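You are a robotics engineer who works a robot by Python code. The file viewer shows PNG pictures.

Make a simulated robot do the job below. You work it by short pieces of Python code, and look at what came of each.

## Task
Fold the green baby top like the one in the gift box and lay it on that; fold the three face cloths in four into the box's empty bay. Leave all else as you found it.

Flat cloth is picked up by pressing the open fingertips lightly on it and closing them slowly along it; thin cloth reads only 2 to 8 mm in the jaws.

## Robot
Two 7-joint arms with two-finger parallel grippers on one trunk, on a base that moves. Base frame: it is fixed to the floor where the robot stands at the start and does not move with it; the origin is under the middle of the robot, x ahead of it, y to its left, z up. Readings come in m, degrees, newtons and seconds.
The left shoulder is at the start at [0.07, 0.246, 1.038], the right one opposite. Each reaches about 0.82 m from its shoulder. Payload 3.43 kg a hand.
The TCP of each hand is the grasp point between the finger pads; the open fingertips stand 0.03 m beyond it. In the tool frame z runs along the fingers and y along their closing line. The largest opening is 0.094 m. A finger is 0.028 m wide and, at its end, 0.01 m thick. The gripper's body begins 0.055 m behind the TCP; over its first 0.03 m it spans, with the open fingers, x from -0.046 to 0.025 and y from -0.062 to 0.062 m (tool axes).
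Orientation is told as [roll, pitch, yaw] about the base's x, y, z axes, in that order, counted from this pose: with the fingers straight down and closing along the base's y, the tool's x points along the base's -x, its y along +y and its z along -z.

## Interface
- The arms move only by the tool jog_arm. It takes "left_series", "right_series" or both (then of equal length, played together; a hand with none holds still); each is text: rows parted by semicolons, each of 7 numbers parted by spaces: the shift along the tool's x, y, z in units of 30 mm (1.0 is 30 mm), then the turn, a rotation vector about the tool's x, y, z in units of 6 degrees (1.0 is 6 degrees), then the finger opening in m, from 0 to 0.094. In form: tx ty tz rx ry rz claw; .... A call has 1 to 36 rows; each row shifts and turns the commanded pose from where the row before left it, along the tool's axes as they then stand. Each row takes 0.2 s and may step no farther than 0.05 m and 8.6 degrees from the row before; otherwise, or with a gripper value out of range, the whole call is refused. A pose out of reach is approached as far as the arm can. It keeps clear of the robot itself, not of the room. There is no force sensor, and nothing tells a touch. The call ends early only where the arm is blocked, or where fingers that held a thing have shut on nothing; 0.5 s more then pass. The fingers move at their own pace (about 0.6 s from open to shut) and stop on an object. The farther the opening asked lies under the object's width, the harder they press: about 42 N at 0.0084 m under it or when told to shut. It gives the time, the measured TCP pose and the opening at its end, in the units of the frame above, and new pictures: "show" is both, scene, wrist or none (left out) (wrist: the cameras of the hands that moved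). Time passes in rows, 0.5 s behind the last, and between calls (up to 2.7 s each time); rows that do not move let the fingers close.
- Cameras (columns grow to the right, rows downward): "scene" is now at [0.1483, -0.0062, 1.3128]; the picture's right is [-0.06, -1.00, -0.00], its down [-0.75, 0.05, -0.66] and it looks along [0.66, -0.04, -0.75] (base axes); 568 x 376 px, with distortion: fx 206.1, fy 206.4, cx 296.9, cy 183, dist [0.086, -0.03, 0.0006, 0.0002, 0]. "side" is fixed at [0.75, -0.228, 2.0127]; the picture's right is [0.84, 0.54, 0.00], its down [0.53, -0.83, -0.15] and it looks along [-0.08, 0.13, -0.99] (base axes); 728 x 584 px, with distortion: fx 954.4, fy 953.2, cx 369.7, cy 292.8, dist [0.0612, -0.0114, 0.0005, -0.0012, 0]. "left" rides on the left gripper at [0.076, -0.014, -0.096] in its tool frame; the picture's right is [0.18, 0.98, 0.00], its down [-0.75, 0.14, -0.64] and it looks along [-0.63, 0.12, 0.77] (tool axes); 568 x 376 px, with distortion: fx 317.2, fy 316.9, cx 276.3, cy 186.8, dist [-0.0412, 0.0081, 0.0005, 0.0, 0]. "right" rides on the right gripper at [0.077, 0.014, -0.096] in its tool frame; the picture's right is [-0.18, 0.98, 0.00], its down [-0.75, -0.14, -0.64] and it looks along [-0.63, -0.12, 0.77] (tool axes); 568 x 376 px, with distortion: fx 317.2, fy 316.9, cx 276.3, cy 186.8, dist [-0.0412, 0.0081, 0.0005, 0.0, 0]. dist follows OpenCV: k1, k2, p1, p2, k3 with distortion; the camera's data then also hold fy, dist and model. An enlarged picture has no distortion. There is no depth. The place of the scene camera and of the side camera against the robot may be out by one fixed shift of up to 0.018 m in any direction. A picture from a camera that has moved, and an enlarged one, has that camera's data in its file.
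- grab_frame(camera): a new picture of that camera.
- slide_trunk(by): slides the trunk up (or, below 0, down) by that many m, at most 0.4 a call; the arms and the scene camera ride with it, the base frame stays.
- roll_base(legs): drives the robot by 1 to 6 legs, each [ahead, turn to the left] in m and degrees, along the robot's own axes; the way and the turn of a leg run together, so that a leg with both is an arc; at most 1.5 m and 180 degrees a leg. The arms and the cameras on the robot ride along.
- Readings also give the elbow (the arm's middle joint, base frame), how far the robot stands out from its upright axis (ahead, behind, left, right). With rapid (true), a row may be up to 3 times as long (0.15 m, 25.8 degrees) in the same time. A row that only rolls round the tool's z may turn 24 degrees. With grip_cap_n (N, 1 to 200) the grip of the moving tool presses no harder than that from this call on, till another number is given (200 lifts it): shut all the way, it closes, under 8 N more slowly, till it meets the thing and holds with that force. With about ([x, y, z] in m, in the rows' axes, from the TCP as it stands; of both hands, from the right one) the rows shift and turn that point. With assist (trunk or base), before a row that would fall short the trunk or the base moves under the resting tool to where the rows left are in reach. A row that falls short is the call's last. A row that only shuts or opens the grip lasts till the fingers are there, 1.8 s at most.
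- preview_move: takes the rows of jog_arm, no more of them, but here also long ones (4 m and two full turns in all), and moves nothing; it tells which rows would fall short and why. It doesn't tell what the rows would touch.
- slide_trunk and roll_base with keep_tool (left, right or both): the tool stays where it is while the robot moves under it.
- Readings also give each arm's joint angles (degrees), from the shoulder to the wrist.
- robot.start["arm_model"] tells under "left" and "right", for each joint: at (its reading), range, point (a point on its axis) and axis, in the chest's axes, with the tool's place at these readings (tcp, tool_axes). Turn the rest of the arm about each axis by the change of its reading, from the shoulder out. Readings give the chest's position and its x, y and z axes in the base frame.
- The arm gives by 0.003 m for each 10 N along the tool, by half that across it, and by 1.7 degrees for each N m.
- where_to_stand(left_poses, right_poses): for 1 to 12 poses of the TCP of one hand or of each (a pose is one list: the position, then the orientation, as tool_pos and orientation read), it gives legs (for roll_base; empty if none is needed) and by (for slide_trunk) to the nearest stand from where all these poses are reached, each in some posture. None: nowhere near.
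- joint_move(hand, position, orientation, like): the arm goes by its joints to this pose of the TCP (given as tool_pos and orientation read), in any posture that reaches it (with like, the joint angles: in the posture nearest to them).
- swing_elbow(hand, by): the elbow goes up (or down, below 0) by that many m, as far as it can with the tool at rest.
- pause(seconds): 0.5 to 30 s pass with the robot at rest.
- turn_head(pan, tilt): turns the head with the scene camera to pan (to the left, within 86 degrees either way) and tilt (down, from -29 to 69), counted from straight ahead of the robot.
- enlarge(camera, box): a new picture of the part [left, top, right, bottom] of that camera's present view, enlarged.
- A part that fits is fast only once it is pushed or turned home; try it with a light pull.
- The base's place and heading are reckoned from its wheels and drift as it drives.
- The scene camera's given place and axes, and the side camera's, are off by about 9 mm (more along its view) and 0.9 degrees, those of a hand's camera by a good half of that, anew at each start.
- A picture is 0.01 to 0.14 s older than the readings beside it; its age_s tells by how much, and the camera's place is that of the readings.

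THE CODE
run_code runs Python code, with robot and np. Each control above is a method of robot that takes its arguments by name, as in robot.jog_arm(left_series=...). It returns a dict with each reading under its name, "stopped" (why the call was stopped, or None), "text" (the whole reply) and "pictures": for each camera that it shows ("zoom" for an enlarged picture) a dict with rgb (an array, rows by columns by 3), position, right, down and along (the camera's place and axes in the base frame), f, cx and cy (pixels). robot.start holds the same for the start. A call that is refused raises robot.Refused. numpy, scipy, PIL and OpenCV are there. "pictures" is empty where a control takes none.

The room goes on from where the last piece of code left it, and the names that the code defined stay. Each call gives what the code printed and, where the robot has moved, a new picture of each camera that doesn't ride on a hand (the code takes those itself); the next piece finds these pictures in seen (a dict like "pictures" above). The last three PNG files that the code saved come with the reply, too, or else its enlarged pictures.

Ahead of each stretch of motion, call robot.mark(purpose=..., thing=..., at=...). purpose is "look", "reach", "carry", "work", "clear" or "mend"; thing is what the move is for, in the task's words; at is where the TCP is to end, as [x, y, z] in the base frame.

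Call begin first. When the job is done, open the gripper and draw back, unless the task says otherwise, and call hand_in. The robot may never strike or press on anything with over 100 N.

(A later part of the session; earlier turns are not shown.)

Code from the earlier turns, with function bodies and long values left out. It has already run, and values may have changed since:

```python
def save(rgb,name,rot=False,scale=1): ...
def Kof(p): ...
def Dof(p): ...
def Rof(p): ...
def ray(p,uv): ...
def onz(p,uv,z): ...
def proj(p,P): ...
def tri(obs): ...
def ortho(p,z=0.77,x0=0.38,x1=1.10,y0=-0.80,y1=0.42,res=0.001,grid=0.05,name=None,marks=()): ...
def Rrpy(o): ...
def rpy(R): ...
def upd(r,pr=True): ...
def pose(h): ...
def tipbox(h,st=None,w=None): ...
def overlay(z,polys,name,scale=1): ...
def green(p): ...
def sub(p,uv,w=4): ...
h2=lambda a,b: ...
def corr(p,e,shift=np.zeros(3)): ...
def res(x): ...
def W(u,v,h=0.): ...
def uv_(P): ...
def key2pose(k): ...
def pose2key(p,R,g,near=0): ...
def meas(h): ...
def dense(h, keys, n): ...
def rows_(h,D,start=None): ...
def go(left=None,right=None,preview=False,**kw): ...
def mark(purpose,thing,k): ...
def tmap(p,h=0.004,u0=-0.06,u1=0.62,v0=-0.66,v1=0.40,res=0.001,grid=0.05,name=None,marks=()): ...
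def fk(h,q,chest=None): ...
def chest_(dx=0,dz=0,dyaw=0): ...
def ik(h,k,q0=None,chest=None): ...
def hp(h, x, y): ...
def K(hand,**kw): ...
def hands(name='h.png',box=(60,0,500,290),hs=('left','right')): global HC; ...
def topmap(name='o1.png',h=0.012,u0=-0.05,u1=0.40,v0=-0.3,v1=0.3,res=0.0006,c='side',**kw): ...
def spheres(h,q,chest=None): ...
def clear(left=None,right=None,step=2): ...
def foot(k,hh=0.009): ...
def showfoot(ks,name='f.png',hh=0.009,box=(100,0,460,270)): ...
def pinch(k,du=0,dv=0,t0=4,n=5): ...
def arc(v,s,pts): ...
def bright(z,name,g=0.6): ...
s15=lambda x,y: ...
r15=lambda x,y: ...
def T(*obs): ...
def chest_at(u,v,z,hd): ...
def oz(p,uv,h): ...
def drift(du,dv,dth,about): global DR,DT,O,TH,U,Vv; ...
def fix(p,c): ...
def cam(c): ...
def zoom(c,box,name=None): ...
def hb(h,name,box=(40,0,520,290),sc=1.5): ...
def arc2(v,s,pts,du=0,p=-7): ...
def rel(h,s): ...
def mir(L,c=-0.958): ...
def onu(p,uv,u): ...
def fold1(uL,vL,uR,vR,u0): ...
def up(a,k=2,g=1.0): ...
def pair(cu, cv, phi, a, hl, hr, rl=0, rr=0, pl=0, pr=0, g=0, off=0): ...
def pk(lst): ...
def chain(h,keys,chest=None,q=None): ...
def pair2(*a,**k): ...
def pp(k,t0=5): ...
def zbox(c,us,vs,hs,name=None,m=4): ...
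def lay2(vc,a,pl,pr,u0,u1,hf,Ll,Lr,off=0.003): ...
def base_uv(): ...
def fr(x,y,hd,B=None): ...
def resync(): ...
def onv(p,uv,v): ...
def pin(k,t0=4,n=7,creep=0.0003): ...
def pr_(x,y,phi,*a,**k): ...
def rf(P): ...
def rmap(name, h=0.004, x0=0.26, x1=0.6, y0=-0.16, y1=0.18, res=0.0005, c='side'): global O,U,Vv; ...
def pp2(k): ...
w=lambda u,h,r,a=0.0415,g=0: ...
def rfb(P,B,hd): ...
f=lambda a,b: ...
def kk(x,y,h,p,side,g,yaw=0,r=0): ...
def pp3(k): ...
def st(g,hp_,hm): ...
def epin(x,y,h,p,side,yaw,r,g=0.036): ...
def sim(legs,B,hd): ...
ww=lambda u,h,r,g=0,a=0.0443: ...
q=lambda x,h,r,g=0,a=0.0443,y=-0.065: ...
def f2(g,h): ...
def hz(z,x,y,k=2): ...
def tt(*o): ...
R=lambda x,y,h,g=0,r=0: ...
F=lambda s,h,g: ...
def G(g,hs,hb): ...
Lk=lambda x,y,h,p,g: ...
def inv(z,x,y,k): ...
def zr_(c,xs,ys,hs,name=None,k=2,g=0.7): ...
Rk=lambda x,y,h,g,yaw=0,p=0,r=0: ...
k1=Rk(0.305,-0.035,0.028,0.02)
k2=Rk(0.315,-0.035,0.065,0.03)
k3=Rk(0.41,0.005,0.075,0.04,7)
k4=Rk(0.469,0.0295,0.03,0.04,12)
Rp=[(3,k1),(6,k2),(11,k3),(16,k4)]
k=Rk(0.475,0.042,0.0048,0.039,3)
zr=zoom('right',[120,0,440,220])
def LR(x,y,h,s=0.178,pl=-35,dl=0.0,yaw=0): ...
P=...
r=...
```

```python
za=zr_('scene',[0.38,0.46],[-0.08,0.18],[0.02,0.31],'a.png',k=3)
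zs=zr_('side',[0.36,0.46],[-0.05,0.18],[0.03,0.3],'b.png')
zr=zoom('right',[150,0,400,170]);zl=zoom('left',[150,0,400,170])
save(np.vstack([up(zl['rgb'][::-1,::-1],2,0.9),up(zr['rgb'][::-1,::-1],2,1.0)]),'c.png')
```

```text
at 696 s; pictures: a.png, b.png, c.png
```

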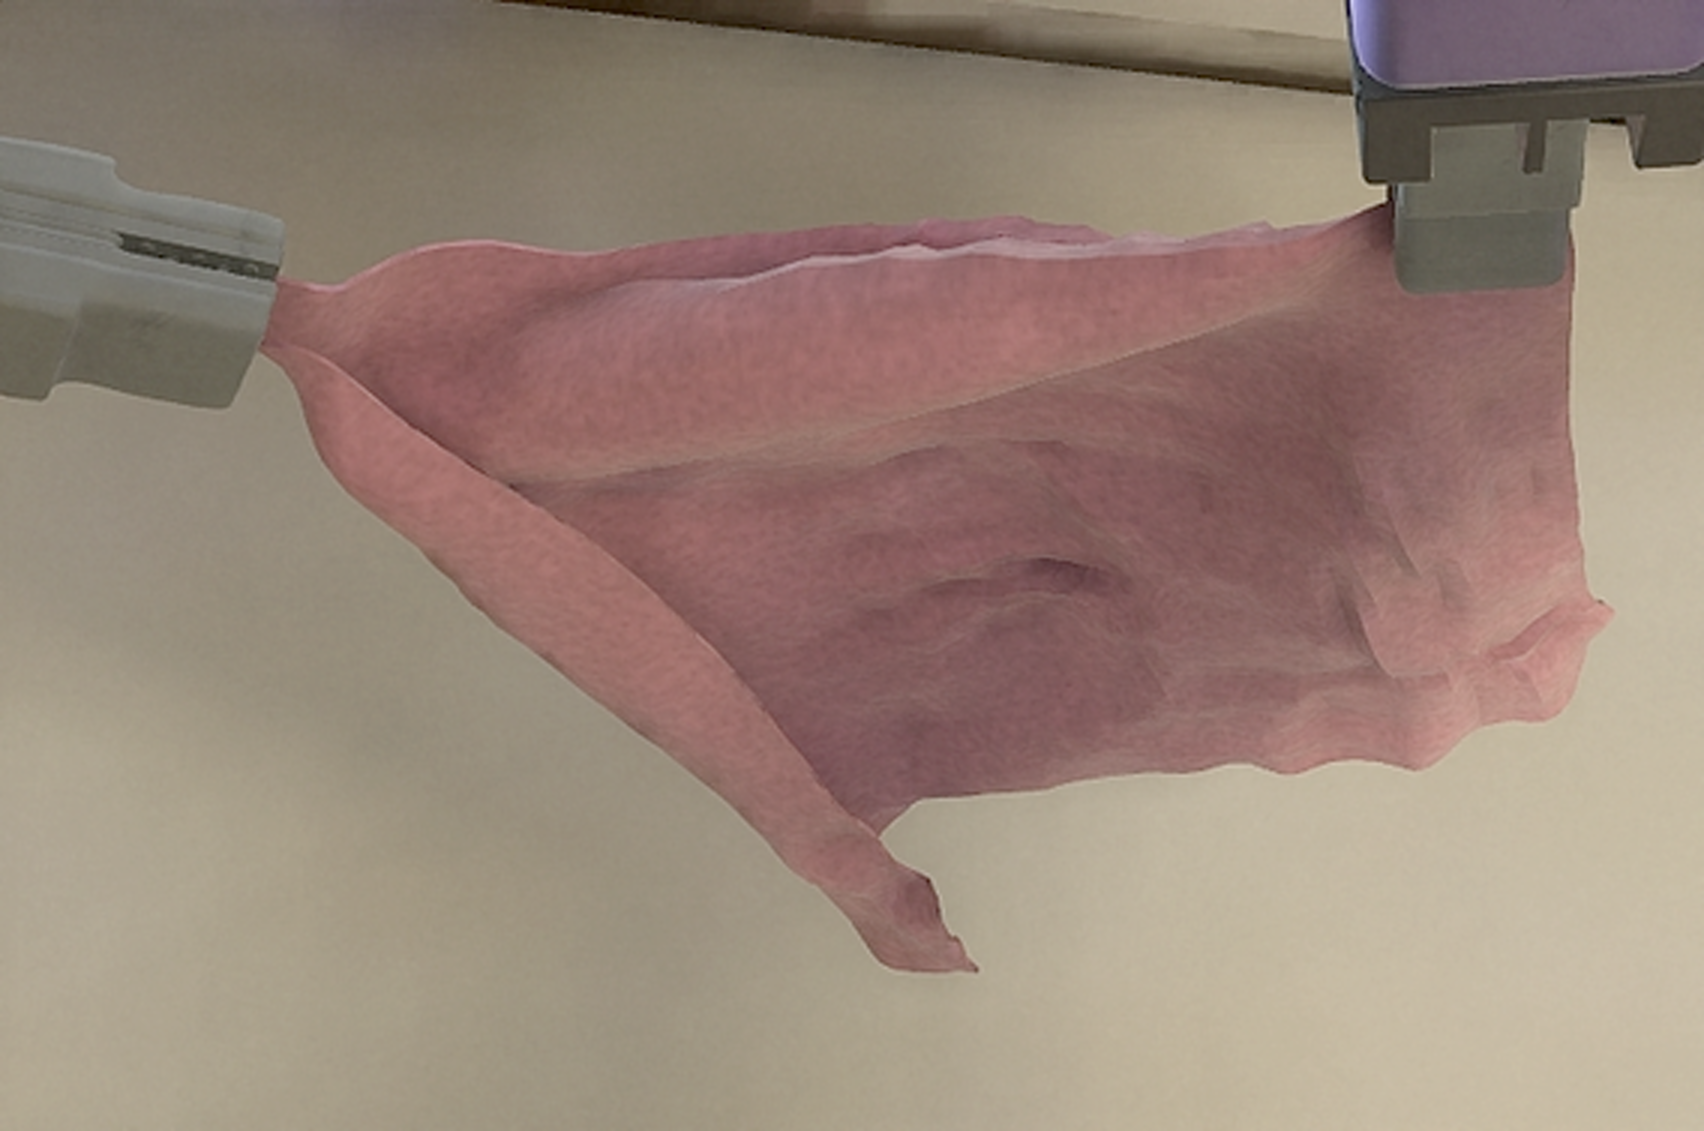

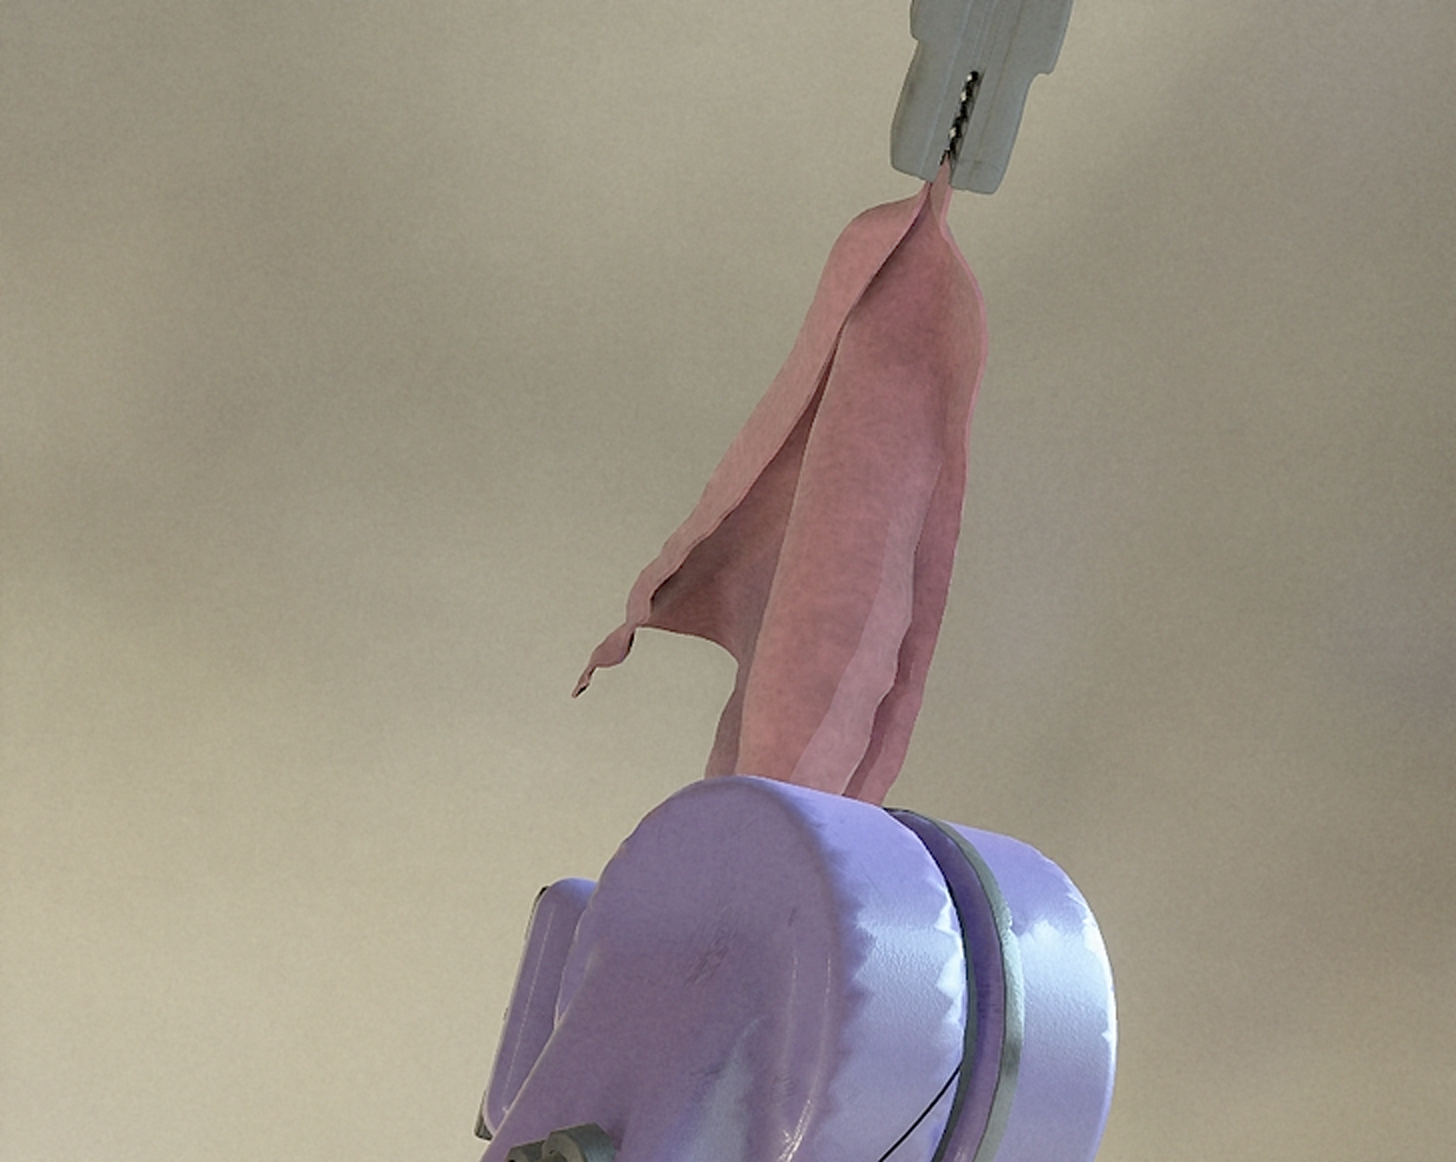

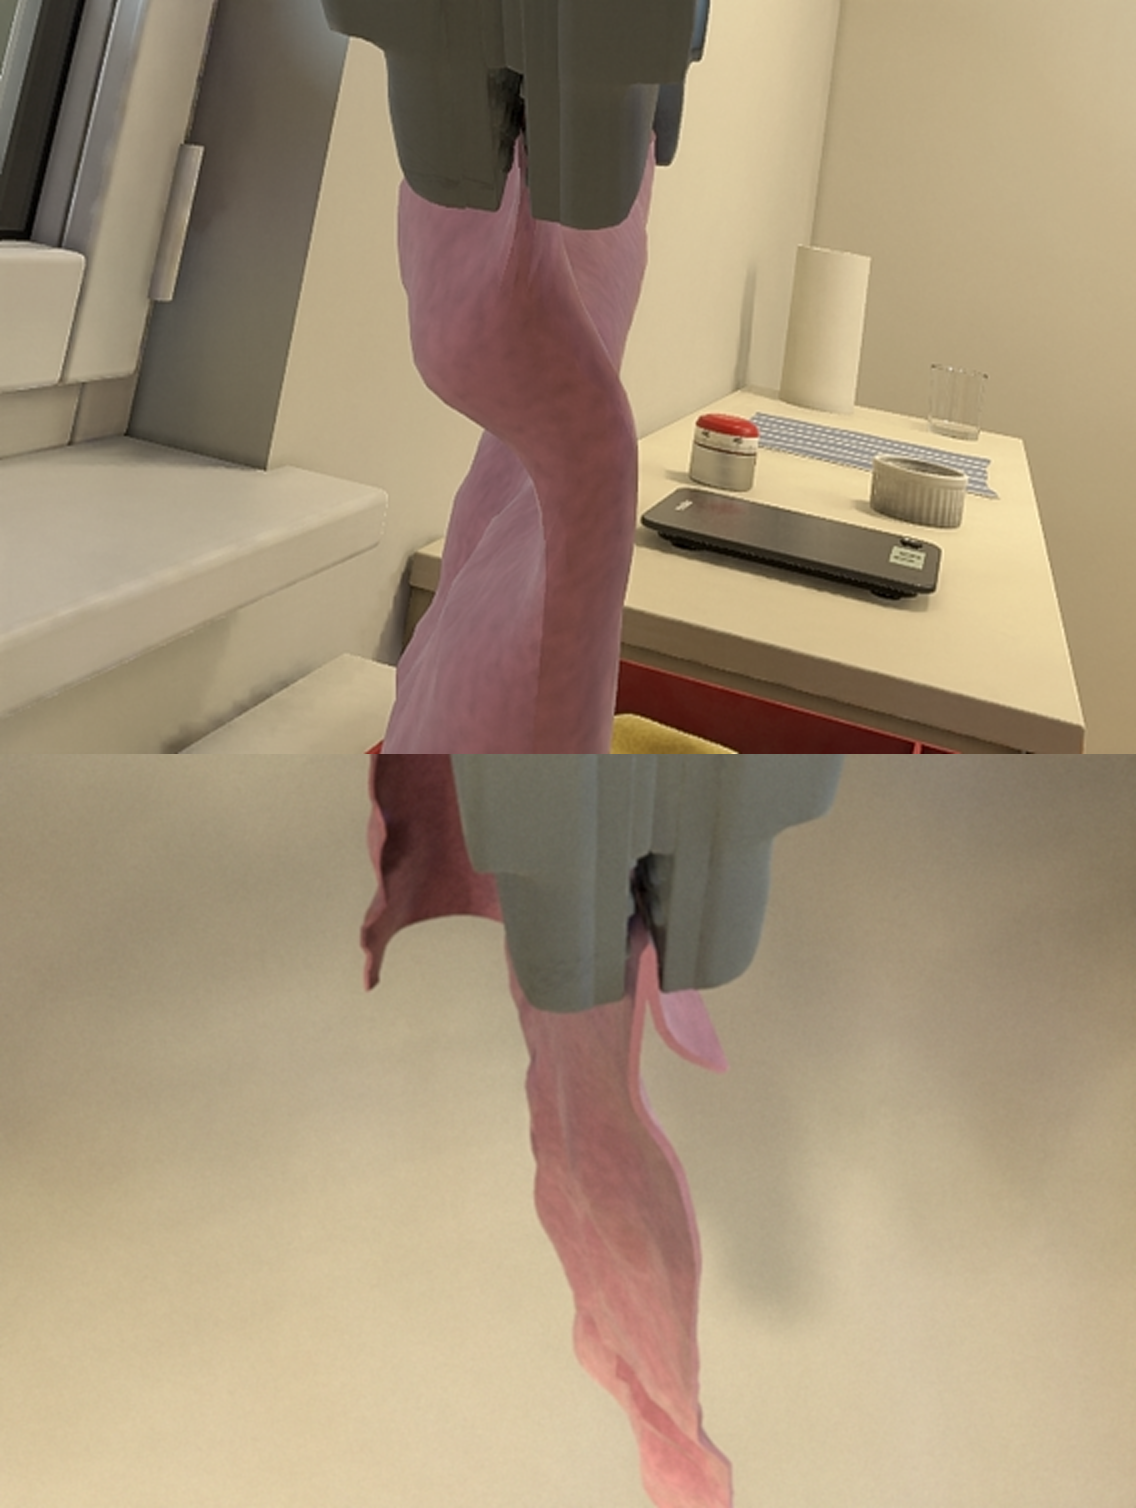

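```python
def LR(x,y,h,s=0.21,pl=-35,dl=0.0,yl=0,dx=0):
    return kk(x+dx,y+s,h+dl,pl,'left',0,yl),kk(x,y,h,0,'right',0,0)
P=[(5,LR(0.345,-0.05,0.255,0.208,-52,-0.002,-15)),(8,LR(0.335,-0.05,0.205,0.206,-48,0,-28,0.003)),(12,LR(0.385,-0.05,0.125,0.206,-46,0.002,-42,0.006)),(16,LR(0.44,-0.05,0.058,0.206,-45,0.004,-50,0.01)),(21,LR(0.48,-0.05,0.014,0.207,-45,0.008,-52,0.014))]
r=go(**pk(P),preview=True);clear(**pk(P),step=3)
```

```text
left max step [0.027 4.806]
right max step [0.026 0.   ]
every row is in reach
clearance [0.166, 0.162, 0.158, 0.156, 0.152, 0.152, 0.153]
at 696 s; pictures: scene, side
```

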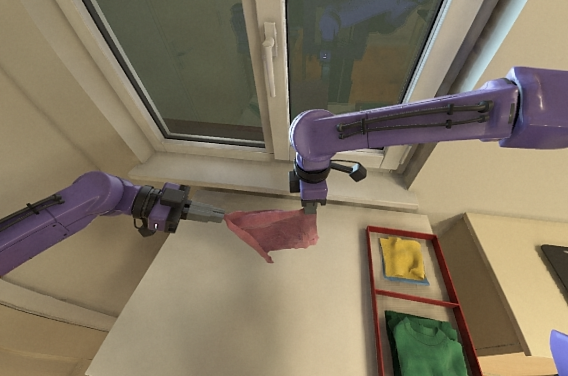

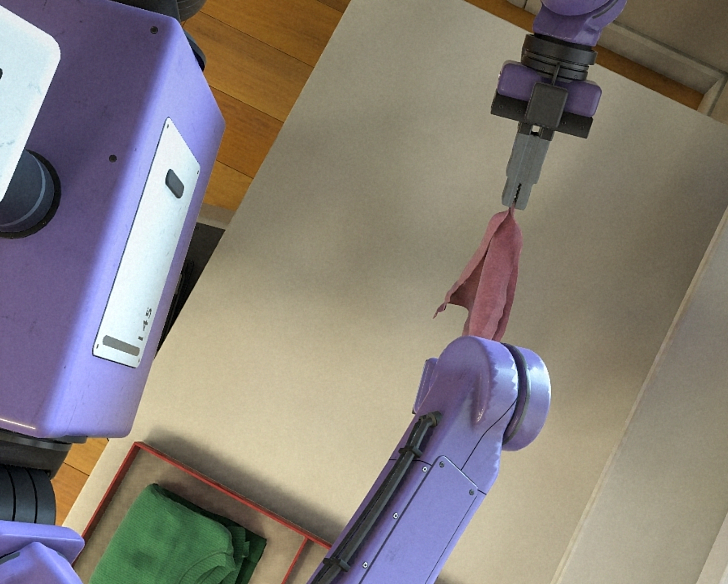

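```python
P=[(4,LR(0.385,-0.05,0.27,0.208,-54,-0.002,-28,0.004)),(9,LR(0.335,-0.05,0.25,0.207,-45,0.0,-58,0.01))]
mark('mend','pink face cloth: lay it out flat',LR(0.48,-0.05,0.014)[1])
r=go(**pk(P))
za=zr_('scene',[0.28,0.38],[-0.08,0.18],[0.0,0.28],'a.png',k=2)
zs=zr_('side',[0.28,0.38],[-0.05,0.18],[0.03,0.28],'b.png',k=1)
hands('c.png',box=(100,0,480,260))
```

```text
left max step [0.01  8.863]
Traceback (most recent call last):
  File "code244", line 3, in <module>
    r=go(**pk(P))
  File "code12", line 34, in go
    r=upd(robot.jog_arm(**a,**kw),False)
          ~~~~~~~~~~~~~^^^^^^^^^^
Refused: row 3 steps farther than a row can; nothing moved
at 696 s; pictures: scene, side
```

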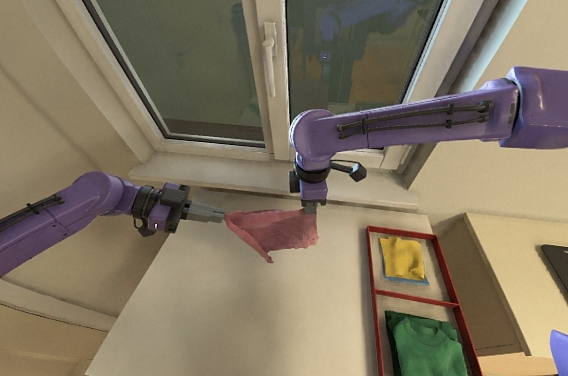

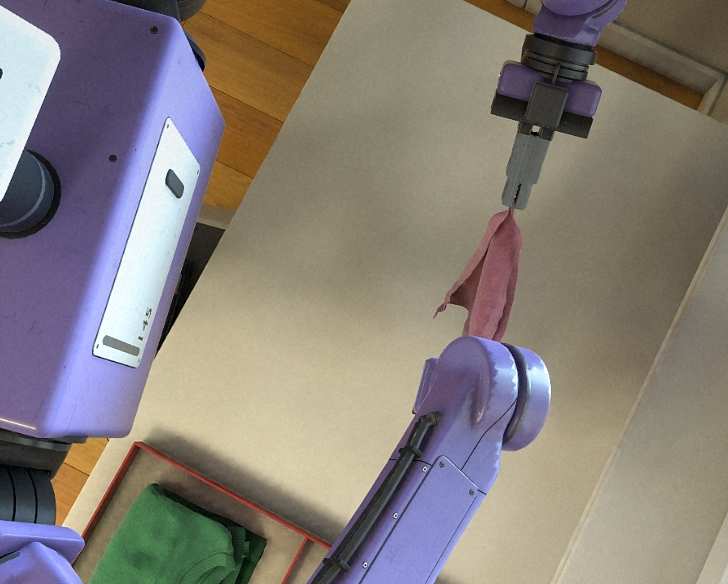

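```python
P=[(5,LR(0.385,-0.05,0.27,0.208,-54,-0.002,-28,0.004)),(11,LR(0.335,-0.05,0.25,0.207,-45,0.0,-58,0.01))]
r=go(**pk(P))
za=zr_('scene',[0.28,0.38],[-0.08,0.18],[0.0,0.28],'a.png',k=2)
zs=zr_('side',[0.28,0.38],[-0.05,0.18],[0.03,0.28],'b.png',k=1)
hands('c.png',box=(100,0,480,260))
```

```text
t 698.3 stopped None
  left at [   0.2063    0.0201    0.2499   -0.1     -45.     -135.95      0.0018] err [ 0.0005 -0.     -0.0001 -0.1     0.      0.1159] q [77.3, 58.7, 96.9, 109.5, -14.5, -115.5, -57.9] el [0.465, 0.293, 1.184]
  right at [  0.2387  -0.1844   0.2497  -0.1      0.1    102.15     0.0023] err [-0.0002  0.0001 -0.0003 -0.1     0.1     0.2159] q [127.2, 26.8, 61.9, 127.8, -46.5, -75.6, 18.5] el [0.77, -0.483, 1.371]
at 699 s; pictures: scene, side, a.png, b.png, c.png
```

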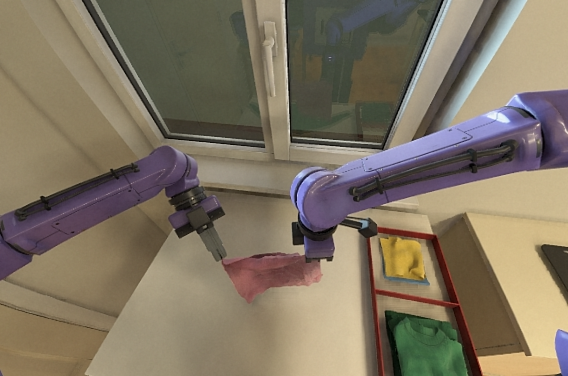

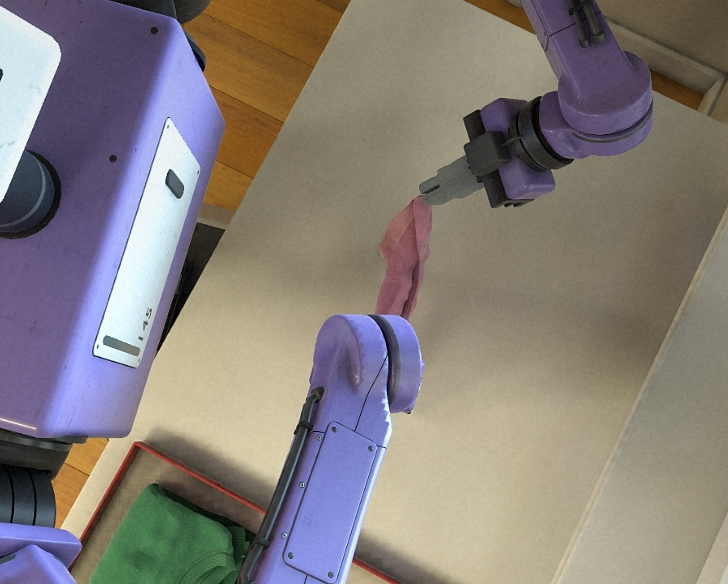

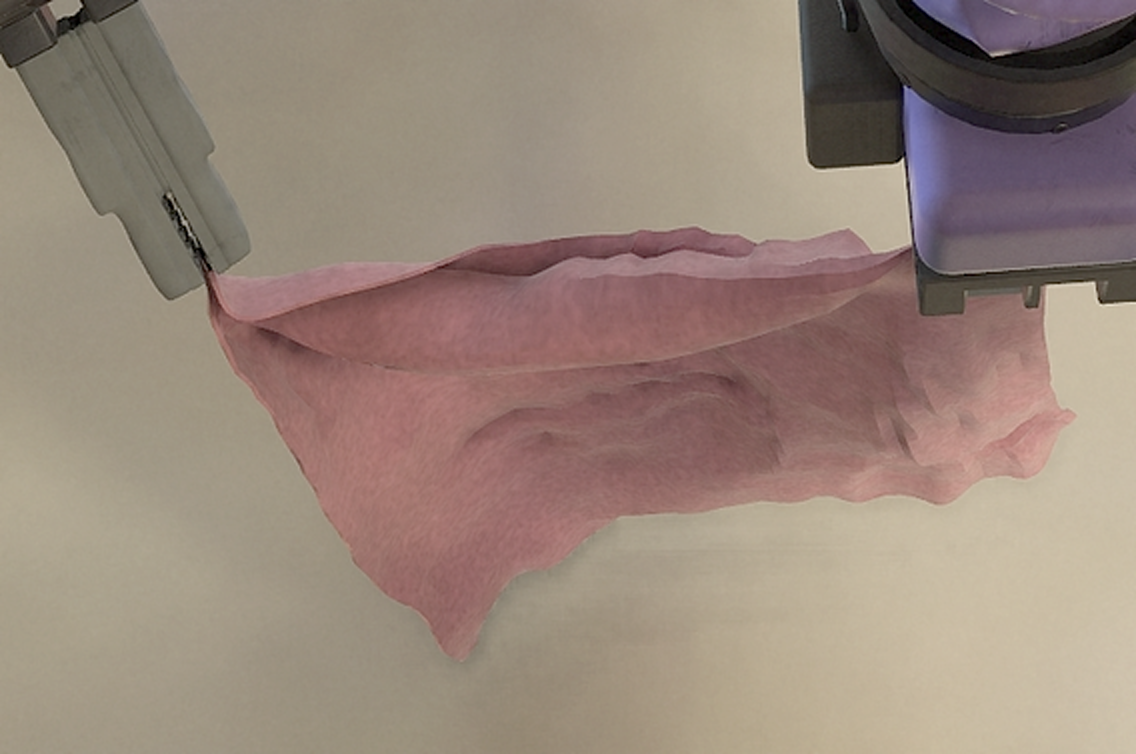

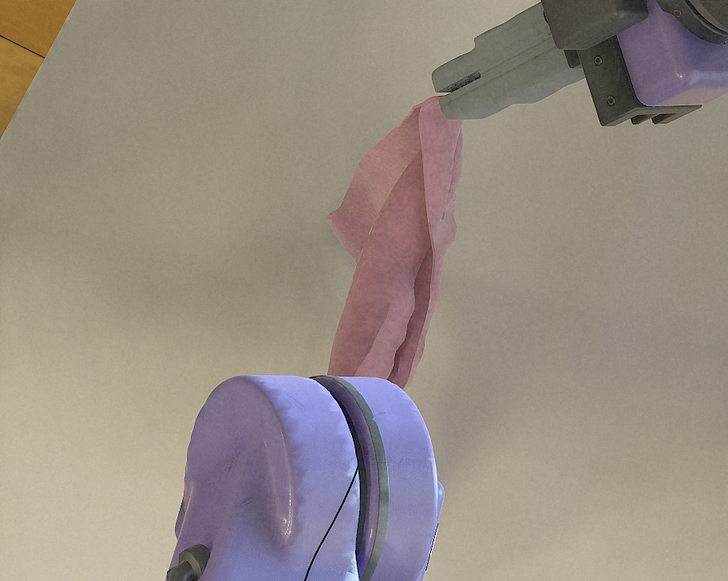

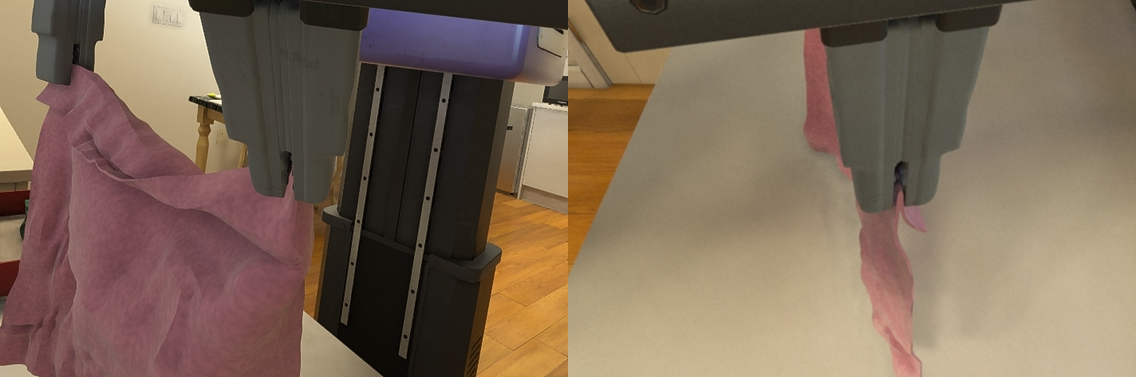

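```python
P=[(4,LR(0.35,-0.054,0.205,0.214,-45,0,-58,0.012)),(8,LR(0.39,-0.056,0.13,0.217,-45,0.002,-56,0.014)),(12,LR(0.445,-0.056,0.06,0.218,-45,0.004,-53,0.016)),(18,LR(0.505,-0.056,0.014,0.218,-45,0.007,-50,0.018))]
r=go(**pk(P),preview=True)
if 'every row' in r['text']:
    r=go(**pk(P))
    z=rmap('a.png',h=0.004,x0=0.24,x1=0.58,y0=-0.12,y1=0.22,res=0.0003)
    z=rmap('b.png',h=0.004,x0=0.24,x1=0.58,y0=-0.12,y1=0.22,res=0.0004,c='scene')
    hands('c.png',box=(100,0,480,260))
```

```text
left max step [0.024 0.806]
right max step [0.024 0.   ]
left hand would fall short: row 17, 18 (row 17: the arm is stretched; short by 0.006 m and 0.0 degrees; the last pose is in reach with the trunk moved by -0.05 m; with assist the robot looks for a place from which the rows are in reach)
at 700 s; pictures: scene, side
```

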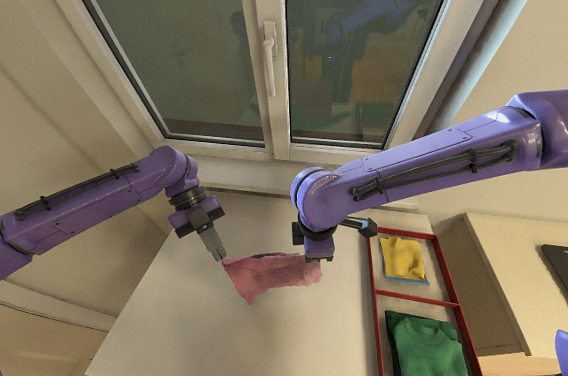

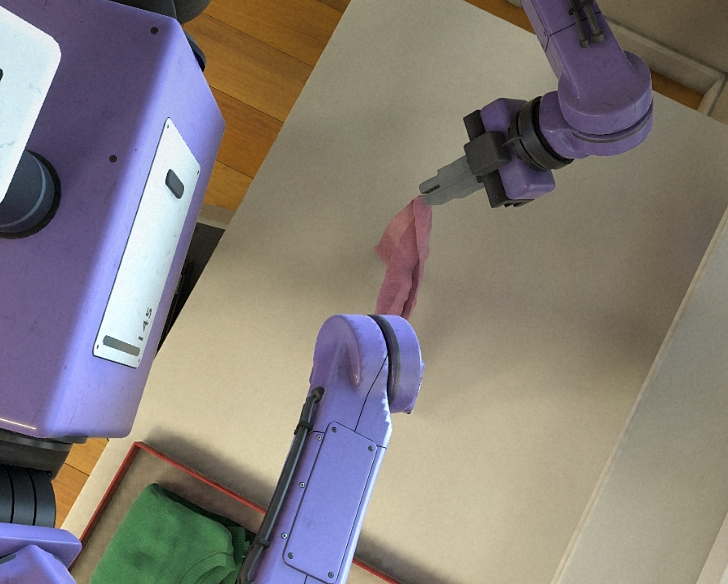

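```python
P=[(4,LR(0.35,-0.054,0.205,0.214,-45,0,-58,0.012)),(8,LR(0.39,-0.056,0.13,0.217,-42,0.002,-56,0.014)),(12,LR(0.447,-0.056,0.06,0.218,-36,0.004,-52,0.014)),(18,LR(0.515,-0.056,0.014,0.217,-30,0.006,-48,0.012))]
r=go(**pk(P),preview=True)
if 'every row' in r['text']:
    r=go(**pk(P))
    z=rmap('a.png',h=0.004,x0=0.24,x1=0.58,y0=-0.12,y1=0.22,res=0.0003)
    z=rmap('b.png',h=0.004,x0=0.24,x1=0.58,y0=-0.12,y1=0.22,res=0.0004,c='scene')
    hands('c.png',box=(100,0,480,260))
```

```text
left max step [0.023 2.012]
right max step [0.025 0.   ]
every row is in reach
t 703.8 stopped None
  left at [   0.3829    0.0614    0.0207    0.1     -30.2    -126.15      0.0018] err [-0.0002 -0.0003  0.0007  0.1    -0.2    -0.0841] q [63.5, 25.5, 95.2, 49.6, -45.7, -100.1, -88.3] el [0.577, 0.188, 1.098]
  right at [  0.4152  -0.1528   0.0139  -0.1      0.     102.15     0.0025] err [-0.001   0.0004 -0.0001 -0.1     0.      0.2159] q [88.3, 11.5, 53.3, 75.3, -64.1, -63.1, -11.7] el [0.809, -0.394, 1.192]
at 704 s; pictures: scene, side, a.png, b.png, c.png
```

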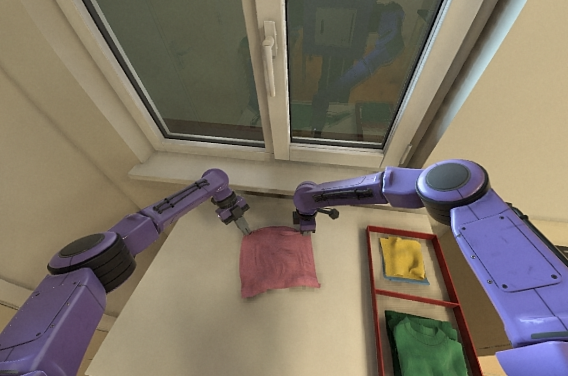

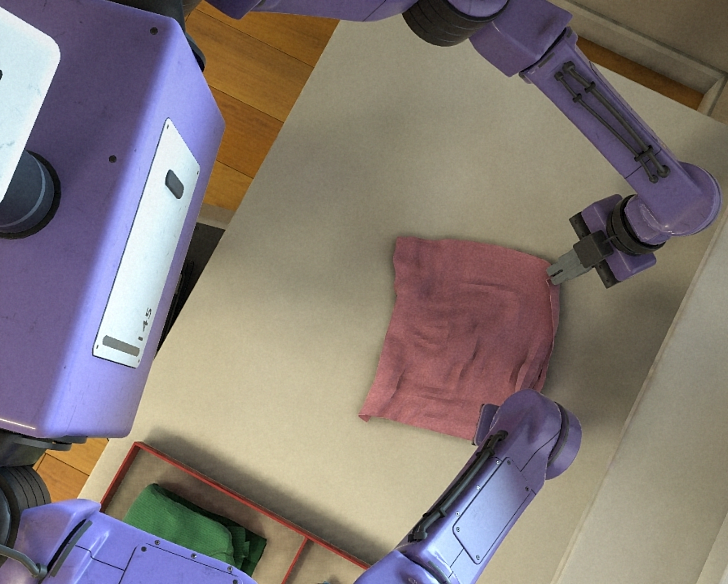

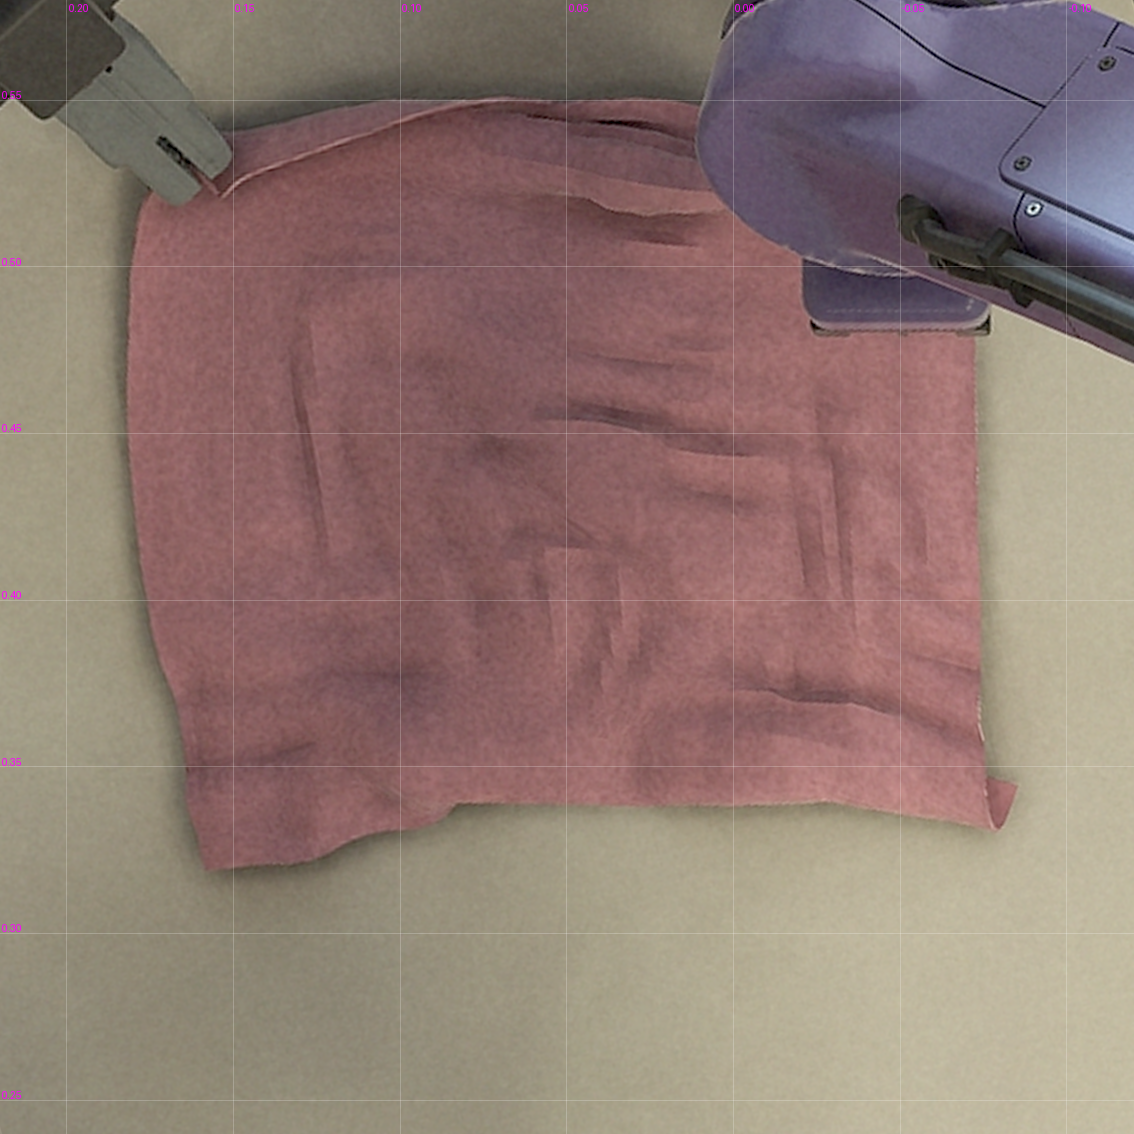

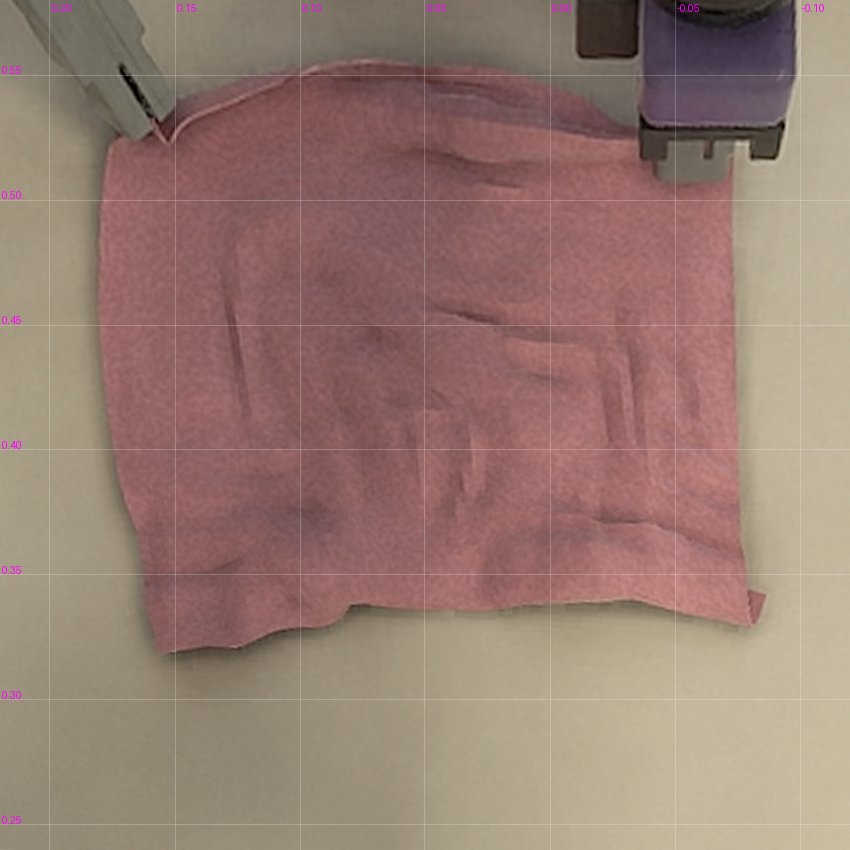

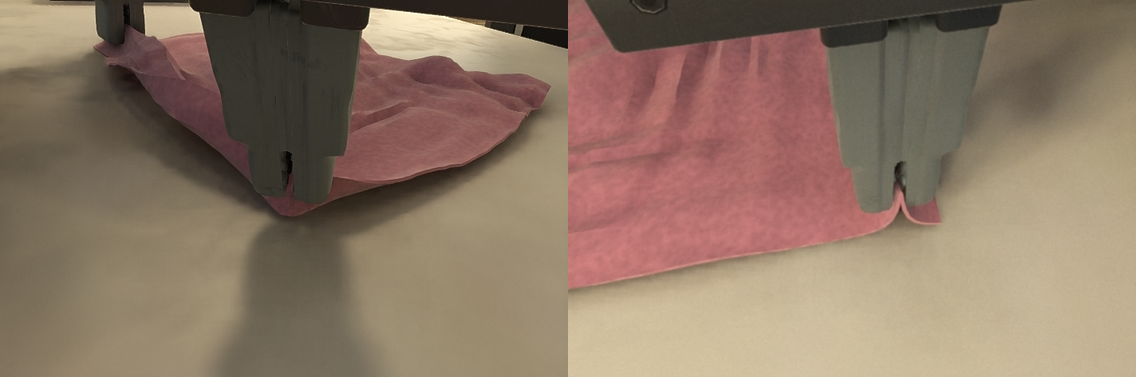

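```python
LK=lambda x,y,h,g,yaw=0,p=0,r=0:kk(x,y,h,p,'left',g,yaw,r)
k1=LK(0.534,0.168,0.014,0,-48,-30);k2=LK(0.537,0.172,0.014,0.022,-48,-30);k3=LK(0.545,0.185,0.045,0.03,-38,-22);k4=LK(0.53,0.175,0.055,0.039,-15,-8);k5=LK(0.52,0.168,0.035,0.039,0,0)
Lp=[(3,k1),(6,k2),(10,k3),(14,k4),(18,k5)]
r=go(left=Lp,preview=True)
if 'every row' in r['text']:
    mark('reach','pink face cloth: far left corner',k5)
    r=go(left=Lp)
    z=rmap('a.png',h=0.004,x0=0.24,x1=0.58,y0=-0.12,y1=0.22,res=0.0004,c='scene')
    z=rmap('b.png',h=0.004,x0=0.46,x1=0.60,y0=0.10,y1=0.24,res=0.0002,c='left')
    hands('c.png',box=(100,0,480,260))
```

```text
left max step [0.012 7.586]
every row is in reach
t 707.9 stopped None
  left at [  0.3753   0.0666   0.0343   0.      -0.2    -77.85     0.0393] err [ 0.0005 -0.0004 -0.0007  0.     -0.2     0.2159] q [71.8, 37.1, 82.2, 85.7, -79.7, -83.5, -13.8] el [0.55, 0.236, 1.138]
at 708 s; pictures: scene, side, a.png, b.png, c.png
```

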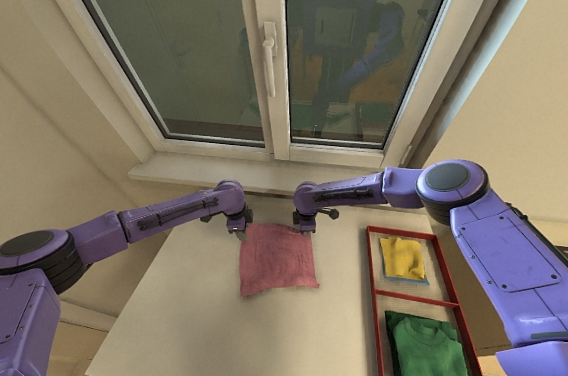

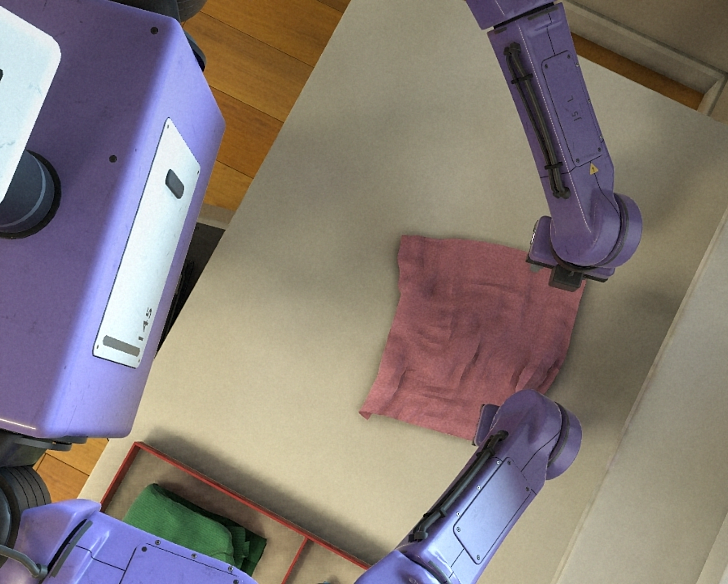

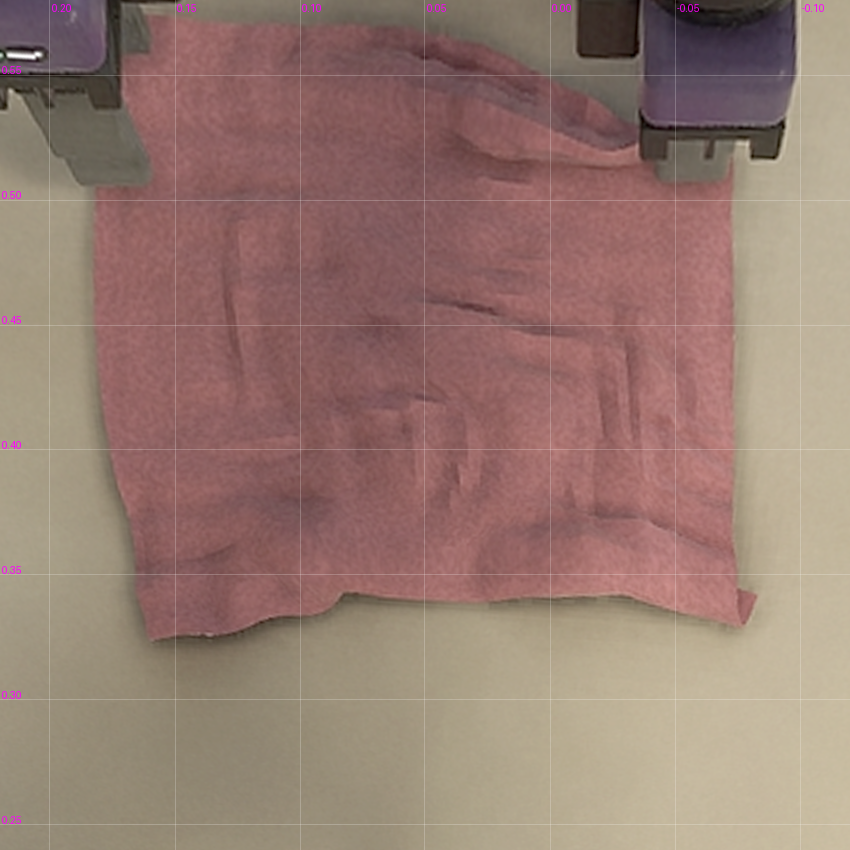

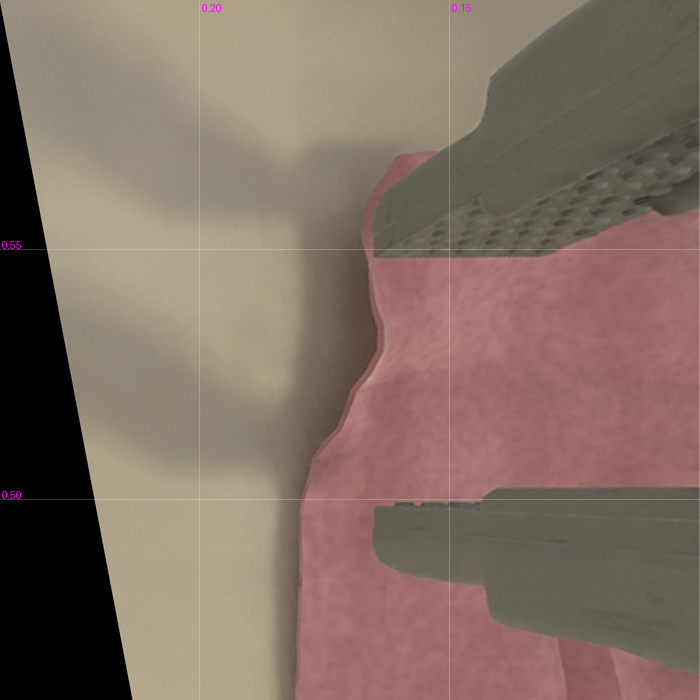

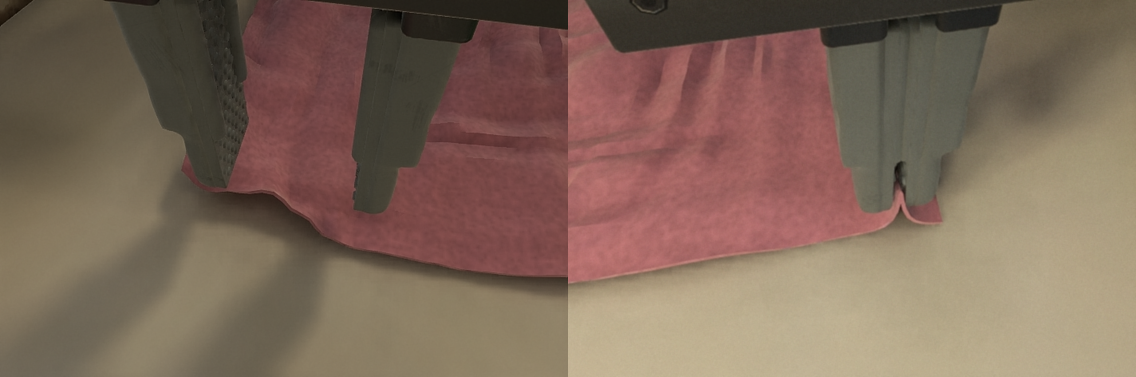

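```python
zl=zoom('left',[280,80,420,180]);zs=zr_('scene',[0.51,0.60],[0.10,0.21],[0,0.02])
save(np.vstack([up(zl['rgb'][::-1,::-1],2,0.8),up(zs['rgb'],2,0.7)]),'a.png')
zq=zr_('side',[0.49,0.60],[0.08,0.21],[0,0.02],'b.png',k=1)
```

```text
at 708 s; pictures: a.png, b.png
```

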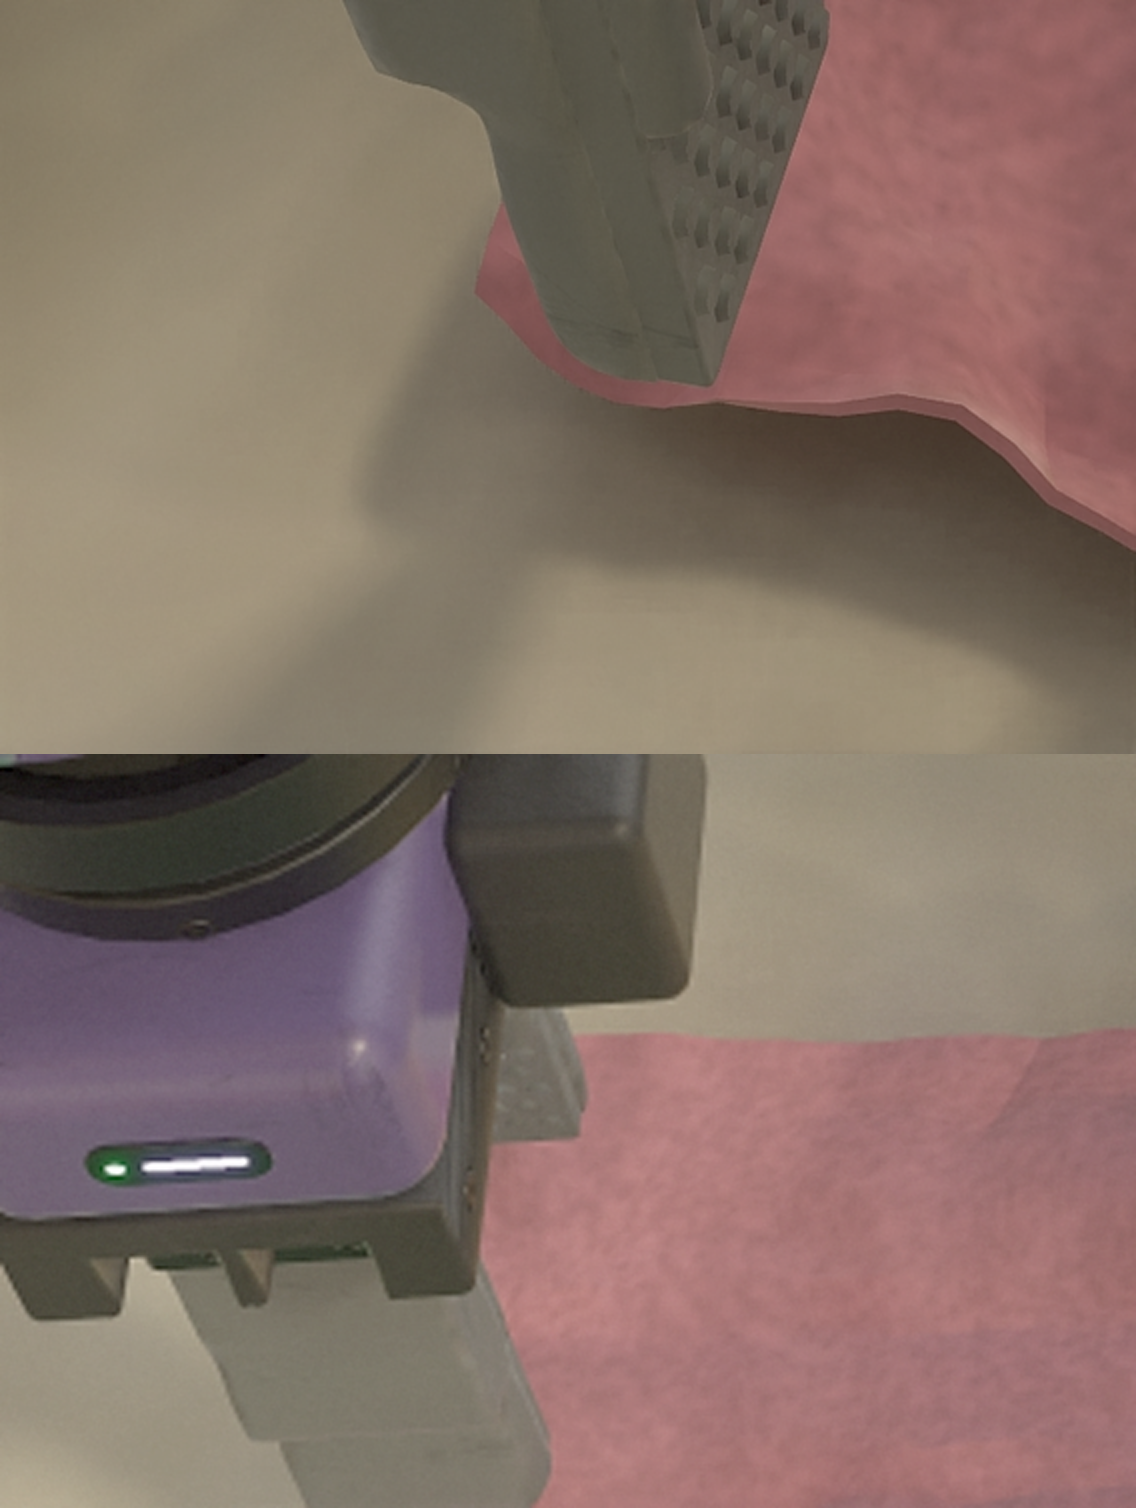

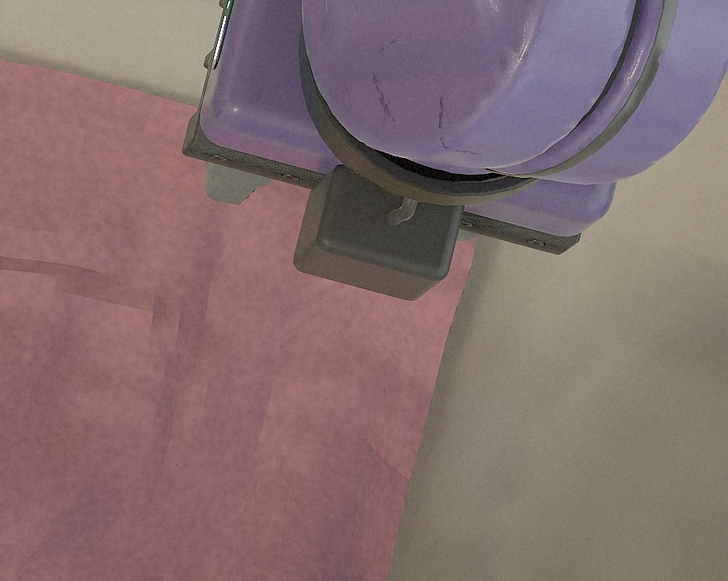

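```python
for h in (0.004,0.01,0.015,0.02):
    print(h,'C',rf(oz(zl,inv(zl,477,292,2),h)),'hem side',rf(oz(zq,(474,245),h)),rf(oz(zq,(440,360),h)),'hem scene',rf(oz(zs,(585/2,(1034-754)/2),h)),rf(oz(zs,(850/2,(1042-754)/2),h)),'left hem',rf(oz(zq,(195,105),h)),rf(oz(zl,inv(zl,900,395,2),h)))
```

```text
0.004 C [0.5688 0.1607] hem side [0.5717 0.1663] [0.5701 0.1335] hem scene [0.5737 0.16  ] [0.5701 0.1244] left hem [0.4898 0.1838] [0.5347 0.1634]
0.01 C [0.5662 0.164 ] hem side [0.5705 0.1651] [0.569  0.1324] hem scene [0.5701 0.1587] [0.5665 0.1234] left hem [0.4892 0.1825] [0.5334 0.1666]
0.015 C [0.564  0.1668] hem side [0.5697 0.1641] [0.5681 0.1315] hem scene [0.5671 0.1575] [0.5635 0.1223] left hem [0.4886 0.1814] [0.5323 0.1692]
0.02 C [0.5618 0.1695] hem side [0.5688 0.163 ] [0.5672 0.1307] hem scene [0.5641 0.1563] [0.5605 0.1215] left hem [0.4881 0.1802] [0.5313 0.1719]
at 708 s; pictures: none, as the robot has not moved
```

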